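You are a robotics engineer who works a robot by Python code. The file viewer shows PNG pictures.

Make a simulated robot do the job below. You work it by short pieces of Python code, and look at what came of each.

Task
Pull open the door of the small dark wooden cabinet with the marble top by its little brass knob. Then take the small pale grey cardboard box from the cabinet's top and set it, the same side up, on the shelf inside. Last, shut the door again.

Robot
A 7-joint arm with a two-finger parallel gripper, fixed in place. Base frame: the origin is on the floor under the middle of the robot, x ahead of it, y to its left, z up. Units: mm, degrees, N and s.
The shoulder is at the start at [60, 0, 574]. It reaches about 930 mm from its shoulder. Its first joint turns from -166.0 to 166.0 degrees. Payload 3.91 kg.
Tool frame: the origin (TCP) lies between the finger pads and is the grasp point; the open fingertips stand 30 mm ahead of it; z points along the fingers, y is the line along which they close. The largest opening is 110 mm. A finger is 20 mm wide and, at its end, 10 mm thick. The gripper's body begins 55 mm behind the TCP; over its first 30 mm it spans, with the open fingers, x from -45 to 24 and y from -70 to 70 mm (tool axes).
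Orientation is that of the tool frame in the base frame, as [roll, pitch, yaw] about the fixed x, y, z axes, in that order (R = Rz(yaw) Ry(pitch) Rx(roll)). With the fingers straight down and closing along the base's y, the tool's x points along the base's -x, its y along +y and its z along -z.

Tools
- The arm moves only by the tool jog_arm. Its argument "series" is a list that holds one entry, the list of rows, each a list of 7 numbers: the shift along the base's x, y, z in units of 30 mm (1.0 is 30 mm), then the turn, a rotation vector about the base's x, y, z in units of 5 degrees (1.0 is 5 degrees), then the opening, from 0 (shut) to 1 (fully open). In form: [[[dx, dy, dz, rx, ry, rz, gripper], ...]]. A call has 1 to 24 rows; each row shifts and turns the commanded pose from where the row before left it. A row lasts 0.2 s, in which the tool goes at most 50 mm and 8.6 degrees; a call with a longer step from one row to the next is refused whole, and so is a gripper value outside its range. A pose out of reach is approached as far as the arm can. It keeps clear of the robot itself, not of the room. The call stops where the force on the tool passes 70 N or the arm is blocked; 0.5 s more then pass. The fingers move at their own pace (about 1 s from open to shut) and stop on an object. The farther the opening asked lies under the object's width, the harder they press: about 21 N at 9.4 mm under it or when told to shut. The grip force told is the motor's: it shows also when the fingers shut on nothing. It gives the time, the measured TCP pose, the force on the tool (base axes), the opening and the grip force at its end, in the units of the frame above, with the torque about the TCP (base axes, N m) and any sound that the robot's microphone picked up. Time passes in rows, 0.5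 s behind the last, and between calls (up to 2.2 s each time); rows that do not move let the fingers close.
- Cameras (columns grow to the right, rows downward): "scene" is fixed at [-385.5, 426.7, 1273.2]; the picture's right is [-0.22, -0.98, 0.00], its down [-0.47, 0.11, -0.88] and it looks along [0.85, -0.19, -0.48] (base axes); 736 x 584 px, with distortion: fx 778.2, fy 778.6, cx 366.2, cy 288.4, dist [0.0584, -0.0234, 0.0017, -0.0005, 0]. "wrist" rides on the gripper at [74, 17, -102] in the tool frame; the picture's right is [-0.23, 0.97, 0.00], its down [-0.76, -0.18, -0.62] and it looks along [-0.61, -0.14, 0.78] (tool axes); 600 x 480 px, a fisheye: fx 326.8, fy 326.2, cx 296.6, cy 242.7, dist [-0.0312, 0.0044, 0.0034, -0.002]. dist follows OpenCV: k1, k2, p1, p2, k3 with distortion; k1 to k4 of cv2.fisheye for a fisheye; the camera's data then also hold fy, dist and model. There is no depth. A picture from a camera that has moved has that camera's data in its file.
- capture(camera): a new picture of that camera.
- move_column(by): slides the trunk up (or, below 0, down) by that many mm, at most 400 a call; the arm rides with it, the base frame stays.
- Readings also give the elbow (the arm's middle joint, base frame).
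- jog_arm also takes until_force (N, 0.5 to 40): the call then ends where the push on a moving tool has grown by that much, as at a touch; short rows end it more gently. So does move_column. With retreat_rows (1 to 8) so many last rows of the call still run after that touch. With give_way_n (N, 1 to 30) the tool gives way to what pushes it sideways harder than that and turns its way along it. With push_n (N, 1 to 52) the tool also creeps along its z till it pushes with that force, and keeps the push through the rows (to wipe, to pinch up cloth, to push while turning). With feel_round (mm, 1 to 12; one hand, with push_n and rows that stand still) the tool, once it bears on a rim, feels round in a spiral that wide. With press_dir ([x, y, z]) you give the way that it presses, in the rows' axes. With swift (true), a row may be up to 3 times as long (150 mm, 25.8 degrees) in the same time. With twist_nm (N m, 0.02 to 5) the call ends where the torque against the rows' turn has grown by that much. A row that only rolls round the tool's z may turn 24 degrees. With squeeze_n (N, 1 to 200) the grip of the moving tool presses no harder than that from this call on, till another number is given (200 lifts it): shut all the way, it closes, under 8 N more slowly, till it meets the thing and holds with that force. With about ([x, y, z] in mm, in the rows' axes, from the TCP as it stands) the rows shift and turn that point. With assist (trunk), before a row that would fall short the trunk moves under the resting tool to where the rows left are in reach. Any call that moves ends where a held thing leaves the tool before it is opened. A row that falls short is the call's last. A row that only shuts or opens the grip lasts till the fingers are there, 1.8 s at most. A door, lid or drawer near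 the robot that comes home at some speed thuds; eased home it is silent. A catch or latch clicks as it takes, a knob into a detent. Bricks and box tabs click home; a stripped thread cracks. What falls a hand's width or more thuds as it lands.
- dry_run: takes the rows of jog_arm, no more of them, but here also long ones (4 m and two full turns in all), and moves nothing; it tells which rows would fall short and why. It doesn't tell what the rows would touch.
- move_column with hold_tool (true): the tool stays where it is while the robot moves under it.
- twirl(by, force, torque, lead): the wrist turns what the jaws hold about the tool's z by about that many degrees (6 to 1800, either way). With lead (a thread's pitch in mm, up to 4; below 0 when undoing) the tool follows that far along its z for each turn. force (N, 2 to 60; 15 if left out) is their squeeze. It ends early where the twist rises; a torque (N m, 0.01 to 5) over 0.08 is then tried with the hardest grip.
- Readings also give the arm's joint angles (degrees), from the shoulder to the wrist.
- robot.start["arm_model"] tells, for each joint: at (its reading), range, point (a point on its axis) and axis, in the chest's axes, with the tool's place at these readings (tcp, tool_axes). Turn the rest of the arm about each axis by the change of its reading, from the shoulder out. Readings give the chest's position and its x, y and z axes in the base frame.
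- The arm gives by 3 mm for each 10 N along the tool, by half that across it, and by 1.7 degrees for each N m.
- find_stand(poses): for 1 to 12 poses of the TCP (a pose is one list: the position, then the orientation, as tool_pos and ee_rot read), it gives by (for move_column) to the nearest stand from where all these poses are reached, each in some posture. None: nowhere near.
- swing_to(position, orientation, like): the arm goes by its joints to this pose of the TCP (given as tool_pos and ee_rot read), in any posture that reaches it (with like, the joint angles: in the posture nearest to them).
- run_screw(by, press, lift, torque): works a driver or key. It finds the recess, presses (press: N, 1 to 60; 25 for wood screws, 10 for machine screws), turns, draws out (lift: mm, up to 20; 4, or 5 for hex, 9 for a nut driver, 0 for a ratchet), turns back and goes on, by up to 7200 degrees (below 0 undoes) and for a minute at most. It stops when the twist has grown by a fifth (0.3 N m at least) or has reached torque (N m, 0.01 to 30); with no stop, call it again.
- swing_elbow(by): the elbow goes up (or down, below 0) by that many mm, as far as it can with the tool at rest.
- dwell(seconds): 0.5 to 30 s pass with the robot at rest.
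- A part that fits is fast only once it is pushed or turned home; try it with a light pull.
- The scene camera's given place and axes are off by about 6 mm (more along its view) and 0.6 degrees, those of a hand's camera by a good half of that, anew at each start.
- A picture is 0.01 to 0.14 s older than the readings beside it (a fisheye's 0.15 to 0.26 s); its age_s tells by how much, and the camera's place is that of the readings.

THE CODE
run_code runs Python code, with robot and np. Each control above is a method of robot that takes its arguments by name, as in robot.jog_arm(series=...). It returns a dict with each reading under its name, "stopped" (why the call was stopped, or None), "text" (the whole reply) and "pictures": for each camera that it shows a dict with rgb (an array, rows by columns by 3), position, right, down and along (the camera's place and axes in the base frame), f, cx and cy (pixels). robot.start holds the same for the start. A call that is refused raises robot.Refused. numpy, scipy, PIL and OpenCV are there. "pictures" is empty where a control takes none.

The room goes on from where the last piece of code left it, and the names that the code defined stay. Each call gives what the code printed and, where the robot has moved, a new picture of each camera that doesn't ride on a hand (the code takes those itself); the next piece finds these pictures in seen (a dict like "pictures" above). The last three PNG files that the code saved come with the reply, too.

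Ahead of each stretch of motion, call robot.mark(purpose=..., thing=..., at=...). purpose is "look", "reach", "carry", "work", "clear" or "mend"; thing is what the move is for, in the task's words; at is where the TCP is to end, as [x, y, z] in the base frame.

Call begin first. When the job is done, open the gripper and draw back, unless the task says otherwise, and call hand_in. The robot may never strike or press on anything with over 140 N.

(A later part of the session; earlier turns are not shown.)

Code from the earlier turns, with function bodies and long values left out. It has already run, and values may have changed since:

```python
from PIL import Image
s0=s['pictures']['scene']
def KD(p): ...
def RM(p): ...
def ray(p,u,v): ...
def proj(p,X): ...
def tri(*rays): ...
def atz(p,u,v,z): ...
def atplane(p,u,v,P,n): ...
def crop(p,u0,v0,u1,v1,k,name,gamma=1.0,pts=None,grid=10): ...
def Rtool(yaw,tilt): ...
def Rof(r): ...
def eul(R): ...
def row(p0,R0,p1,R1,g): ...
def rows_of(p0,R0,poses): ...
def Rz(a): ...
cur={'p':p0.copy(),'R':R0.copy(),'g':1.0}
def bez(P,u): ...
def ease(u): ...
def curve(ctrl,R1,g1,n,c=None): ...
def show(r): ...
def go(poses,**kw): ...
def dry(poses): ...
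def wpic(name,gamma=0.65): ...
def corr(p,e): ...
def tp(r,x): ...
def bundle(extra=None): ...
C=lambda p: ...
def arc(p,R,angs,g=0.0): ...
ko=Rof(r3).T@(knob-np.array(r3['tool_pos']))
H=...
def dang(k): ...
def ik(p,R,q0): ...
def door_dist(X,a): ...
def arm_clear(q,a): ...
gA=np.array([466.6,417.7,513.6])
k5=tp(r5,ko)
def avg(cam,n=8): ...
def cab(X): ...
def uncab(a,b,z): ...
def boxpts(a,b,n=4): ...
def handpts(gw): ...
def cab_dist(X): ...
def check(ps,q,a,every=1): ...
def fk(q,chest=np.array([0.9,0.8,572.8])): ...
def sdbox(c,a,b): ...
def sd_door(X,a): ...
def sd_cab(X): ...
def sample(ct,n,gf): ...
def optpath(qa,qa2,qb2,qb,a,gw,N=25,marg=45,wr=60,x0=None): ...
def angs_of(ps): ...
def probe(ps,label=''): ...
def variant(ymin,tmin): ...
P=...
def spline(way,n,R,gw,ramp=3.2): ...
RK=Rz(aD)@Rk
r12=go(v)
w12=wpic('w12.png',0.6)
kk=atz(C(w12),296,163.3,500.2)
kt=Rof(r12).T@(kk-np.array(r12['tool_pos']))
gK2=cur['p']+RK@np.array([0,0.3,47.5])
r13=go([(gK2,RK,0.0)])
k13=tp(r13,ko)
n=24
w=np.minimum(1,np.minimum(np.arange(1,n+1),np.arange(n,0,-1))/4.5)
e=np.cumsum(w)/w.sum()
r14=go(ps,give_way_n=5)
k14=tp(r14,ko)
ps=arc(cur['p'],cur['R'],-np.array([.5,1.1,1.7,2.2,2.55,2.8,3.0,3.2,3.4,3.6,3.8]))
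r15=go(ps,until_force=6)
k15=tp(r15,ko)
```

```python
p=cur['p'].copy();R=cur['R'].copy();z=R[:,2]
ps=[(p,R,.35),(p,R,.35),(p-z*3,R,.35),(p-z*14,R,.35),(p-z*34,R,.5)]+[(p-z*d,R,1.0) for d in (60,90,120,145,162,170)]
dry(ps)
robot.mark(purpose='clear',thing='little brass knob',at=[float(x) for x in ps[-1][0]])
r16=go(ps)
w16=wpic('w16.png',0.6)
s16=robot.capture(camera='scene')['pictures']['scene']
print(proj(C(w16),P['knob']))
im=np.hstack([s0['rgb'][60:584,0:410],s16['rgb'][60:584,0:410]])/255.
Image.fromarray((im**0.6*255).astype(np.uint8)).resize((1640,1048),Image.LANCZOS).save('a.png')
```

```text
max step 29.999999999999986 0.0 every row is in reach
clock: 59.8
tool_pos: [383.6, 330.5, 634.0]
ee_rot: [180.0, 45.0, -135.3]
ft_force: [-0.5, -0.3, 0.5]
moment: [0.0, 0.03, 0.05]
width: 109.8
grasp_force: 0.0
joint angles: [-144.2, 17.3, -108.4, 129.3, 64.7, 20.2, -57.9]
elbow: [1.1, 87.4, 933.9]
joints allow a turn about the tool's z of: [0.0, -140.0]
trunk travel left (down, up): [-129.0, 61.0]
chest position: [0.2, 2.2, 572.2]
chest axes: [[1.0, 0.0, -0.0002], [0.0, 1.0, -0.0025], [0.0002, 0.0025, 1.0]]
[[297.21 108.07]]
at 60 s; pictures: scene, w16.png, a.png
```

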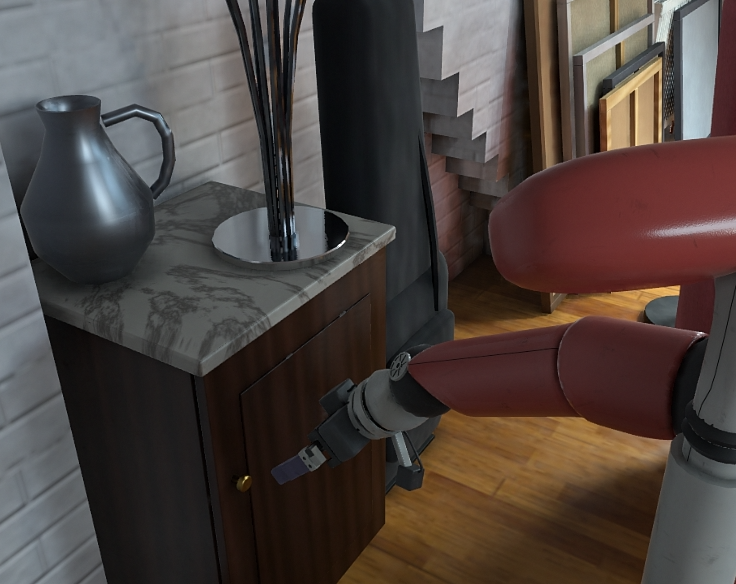

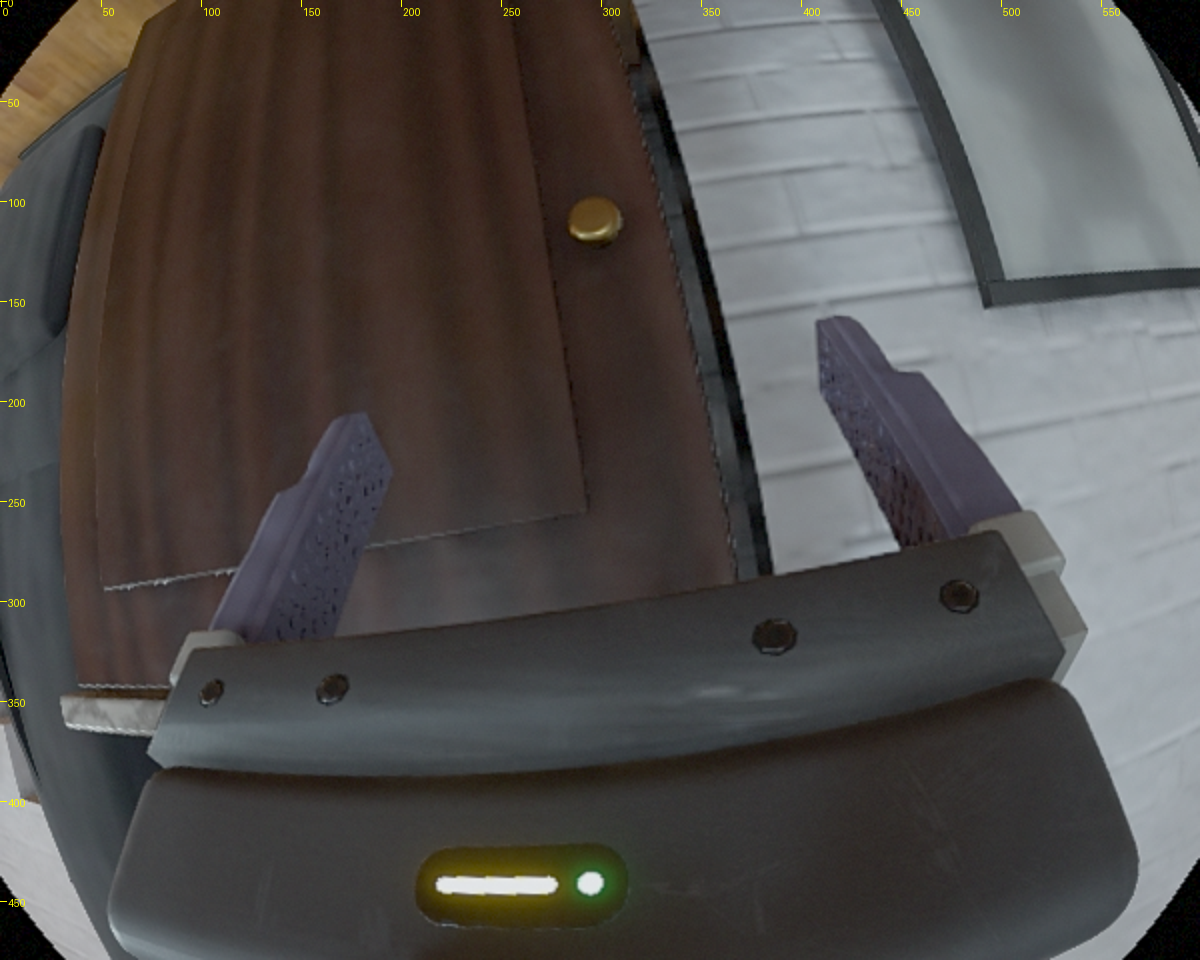

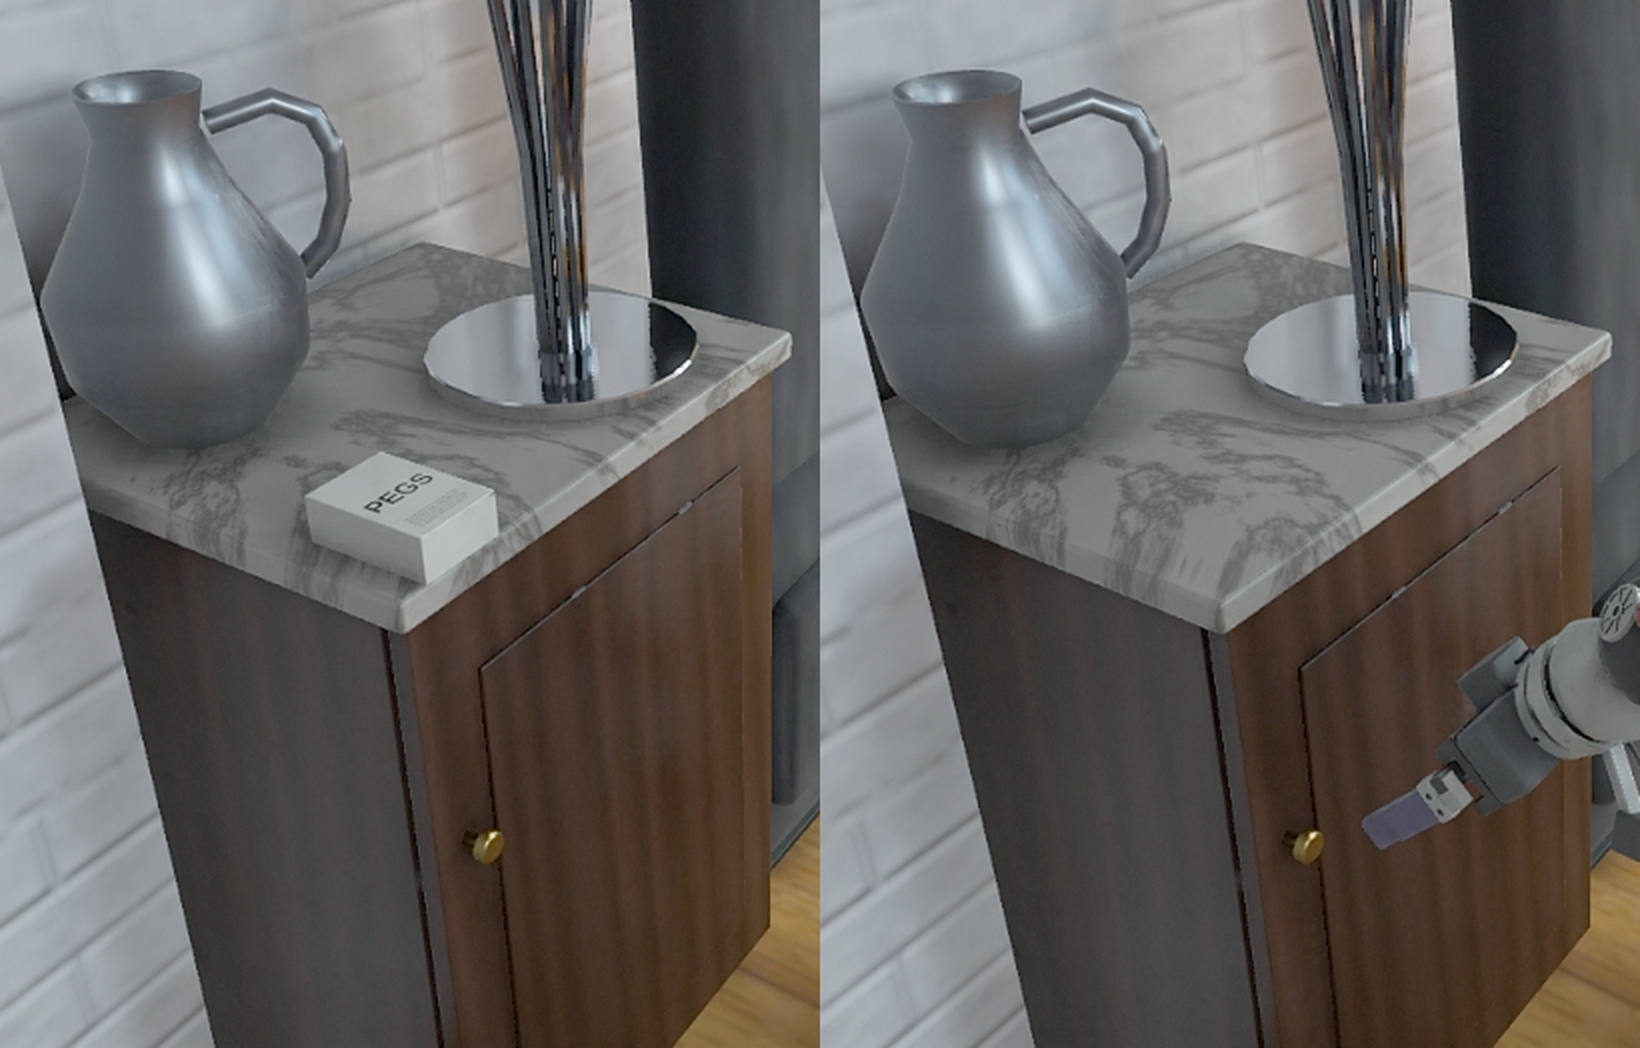

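Request:
hand_in()

```text
Handed in.
```

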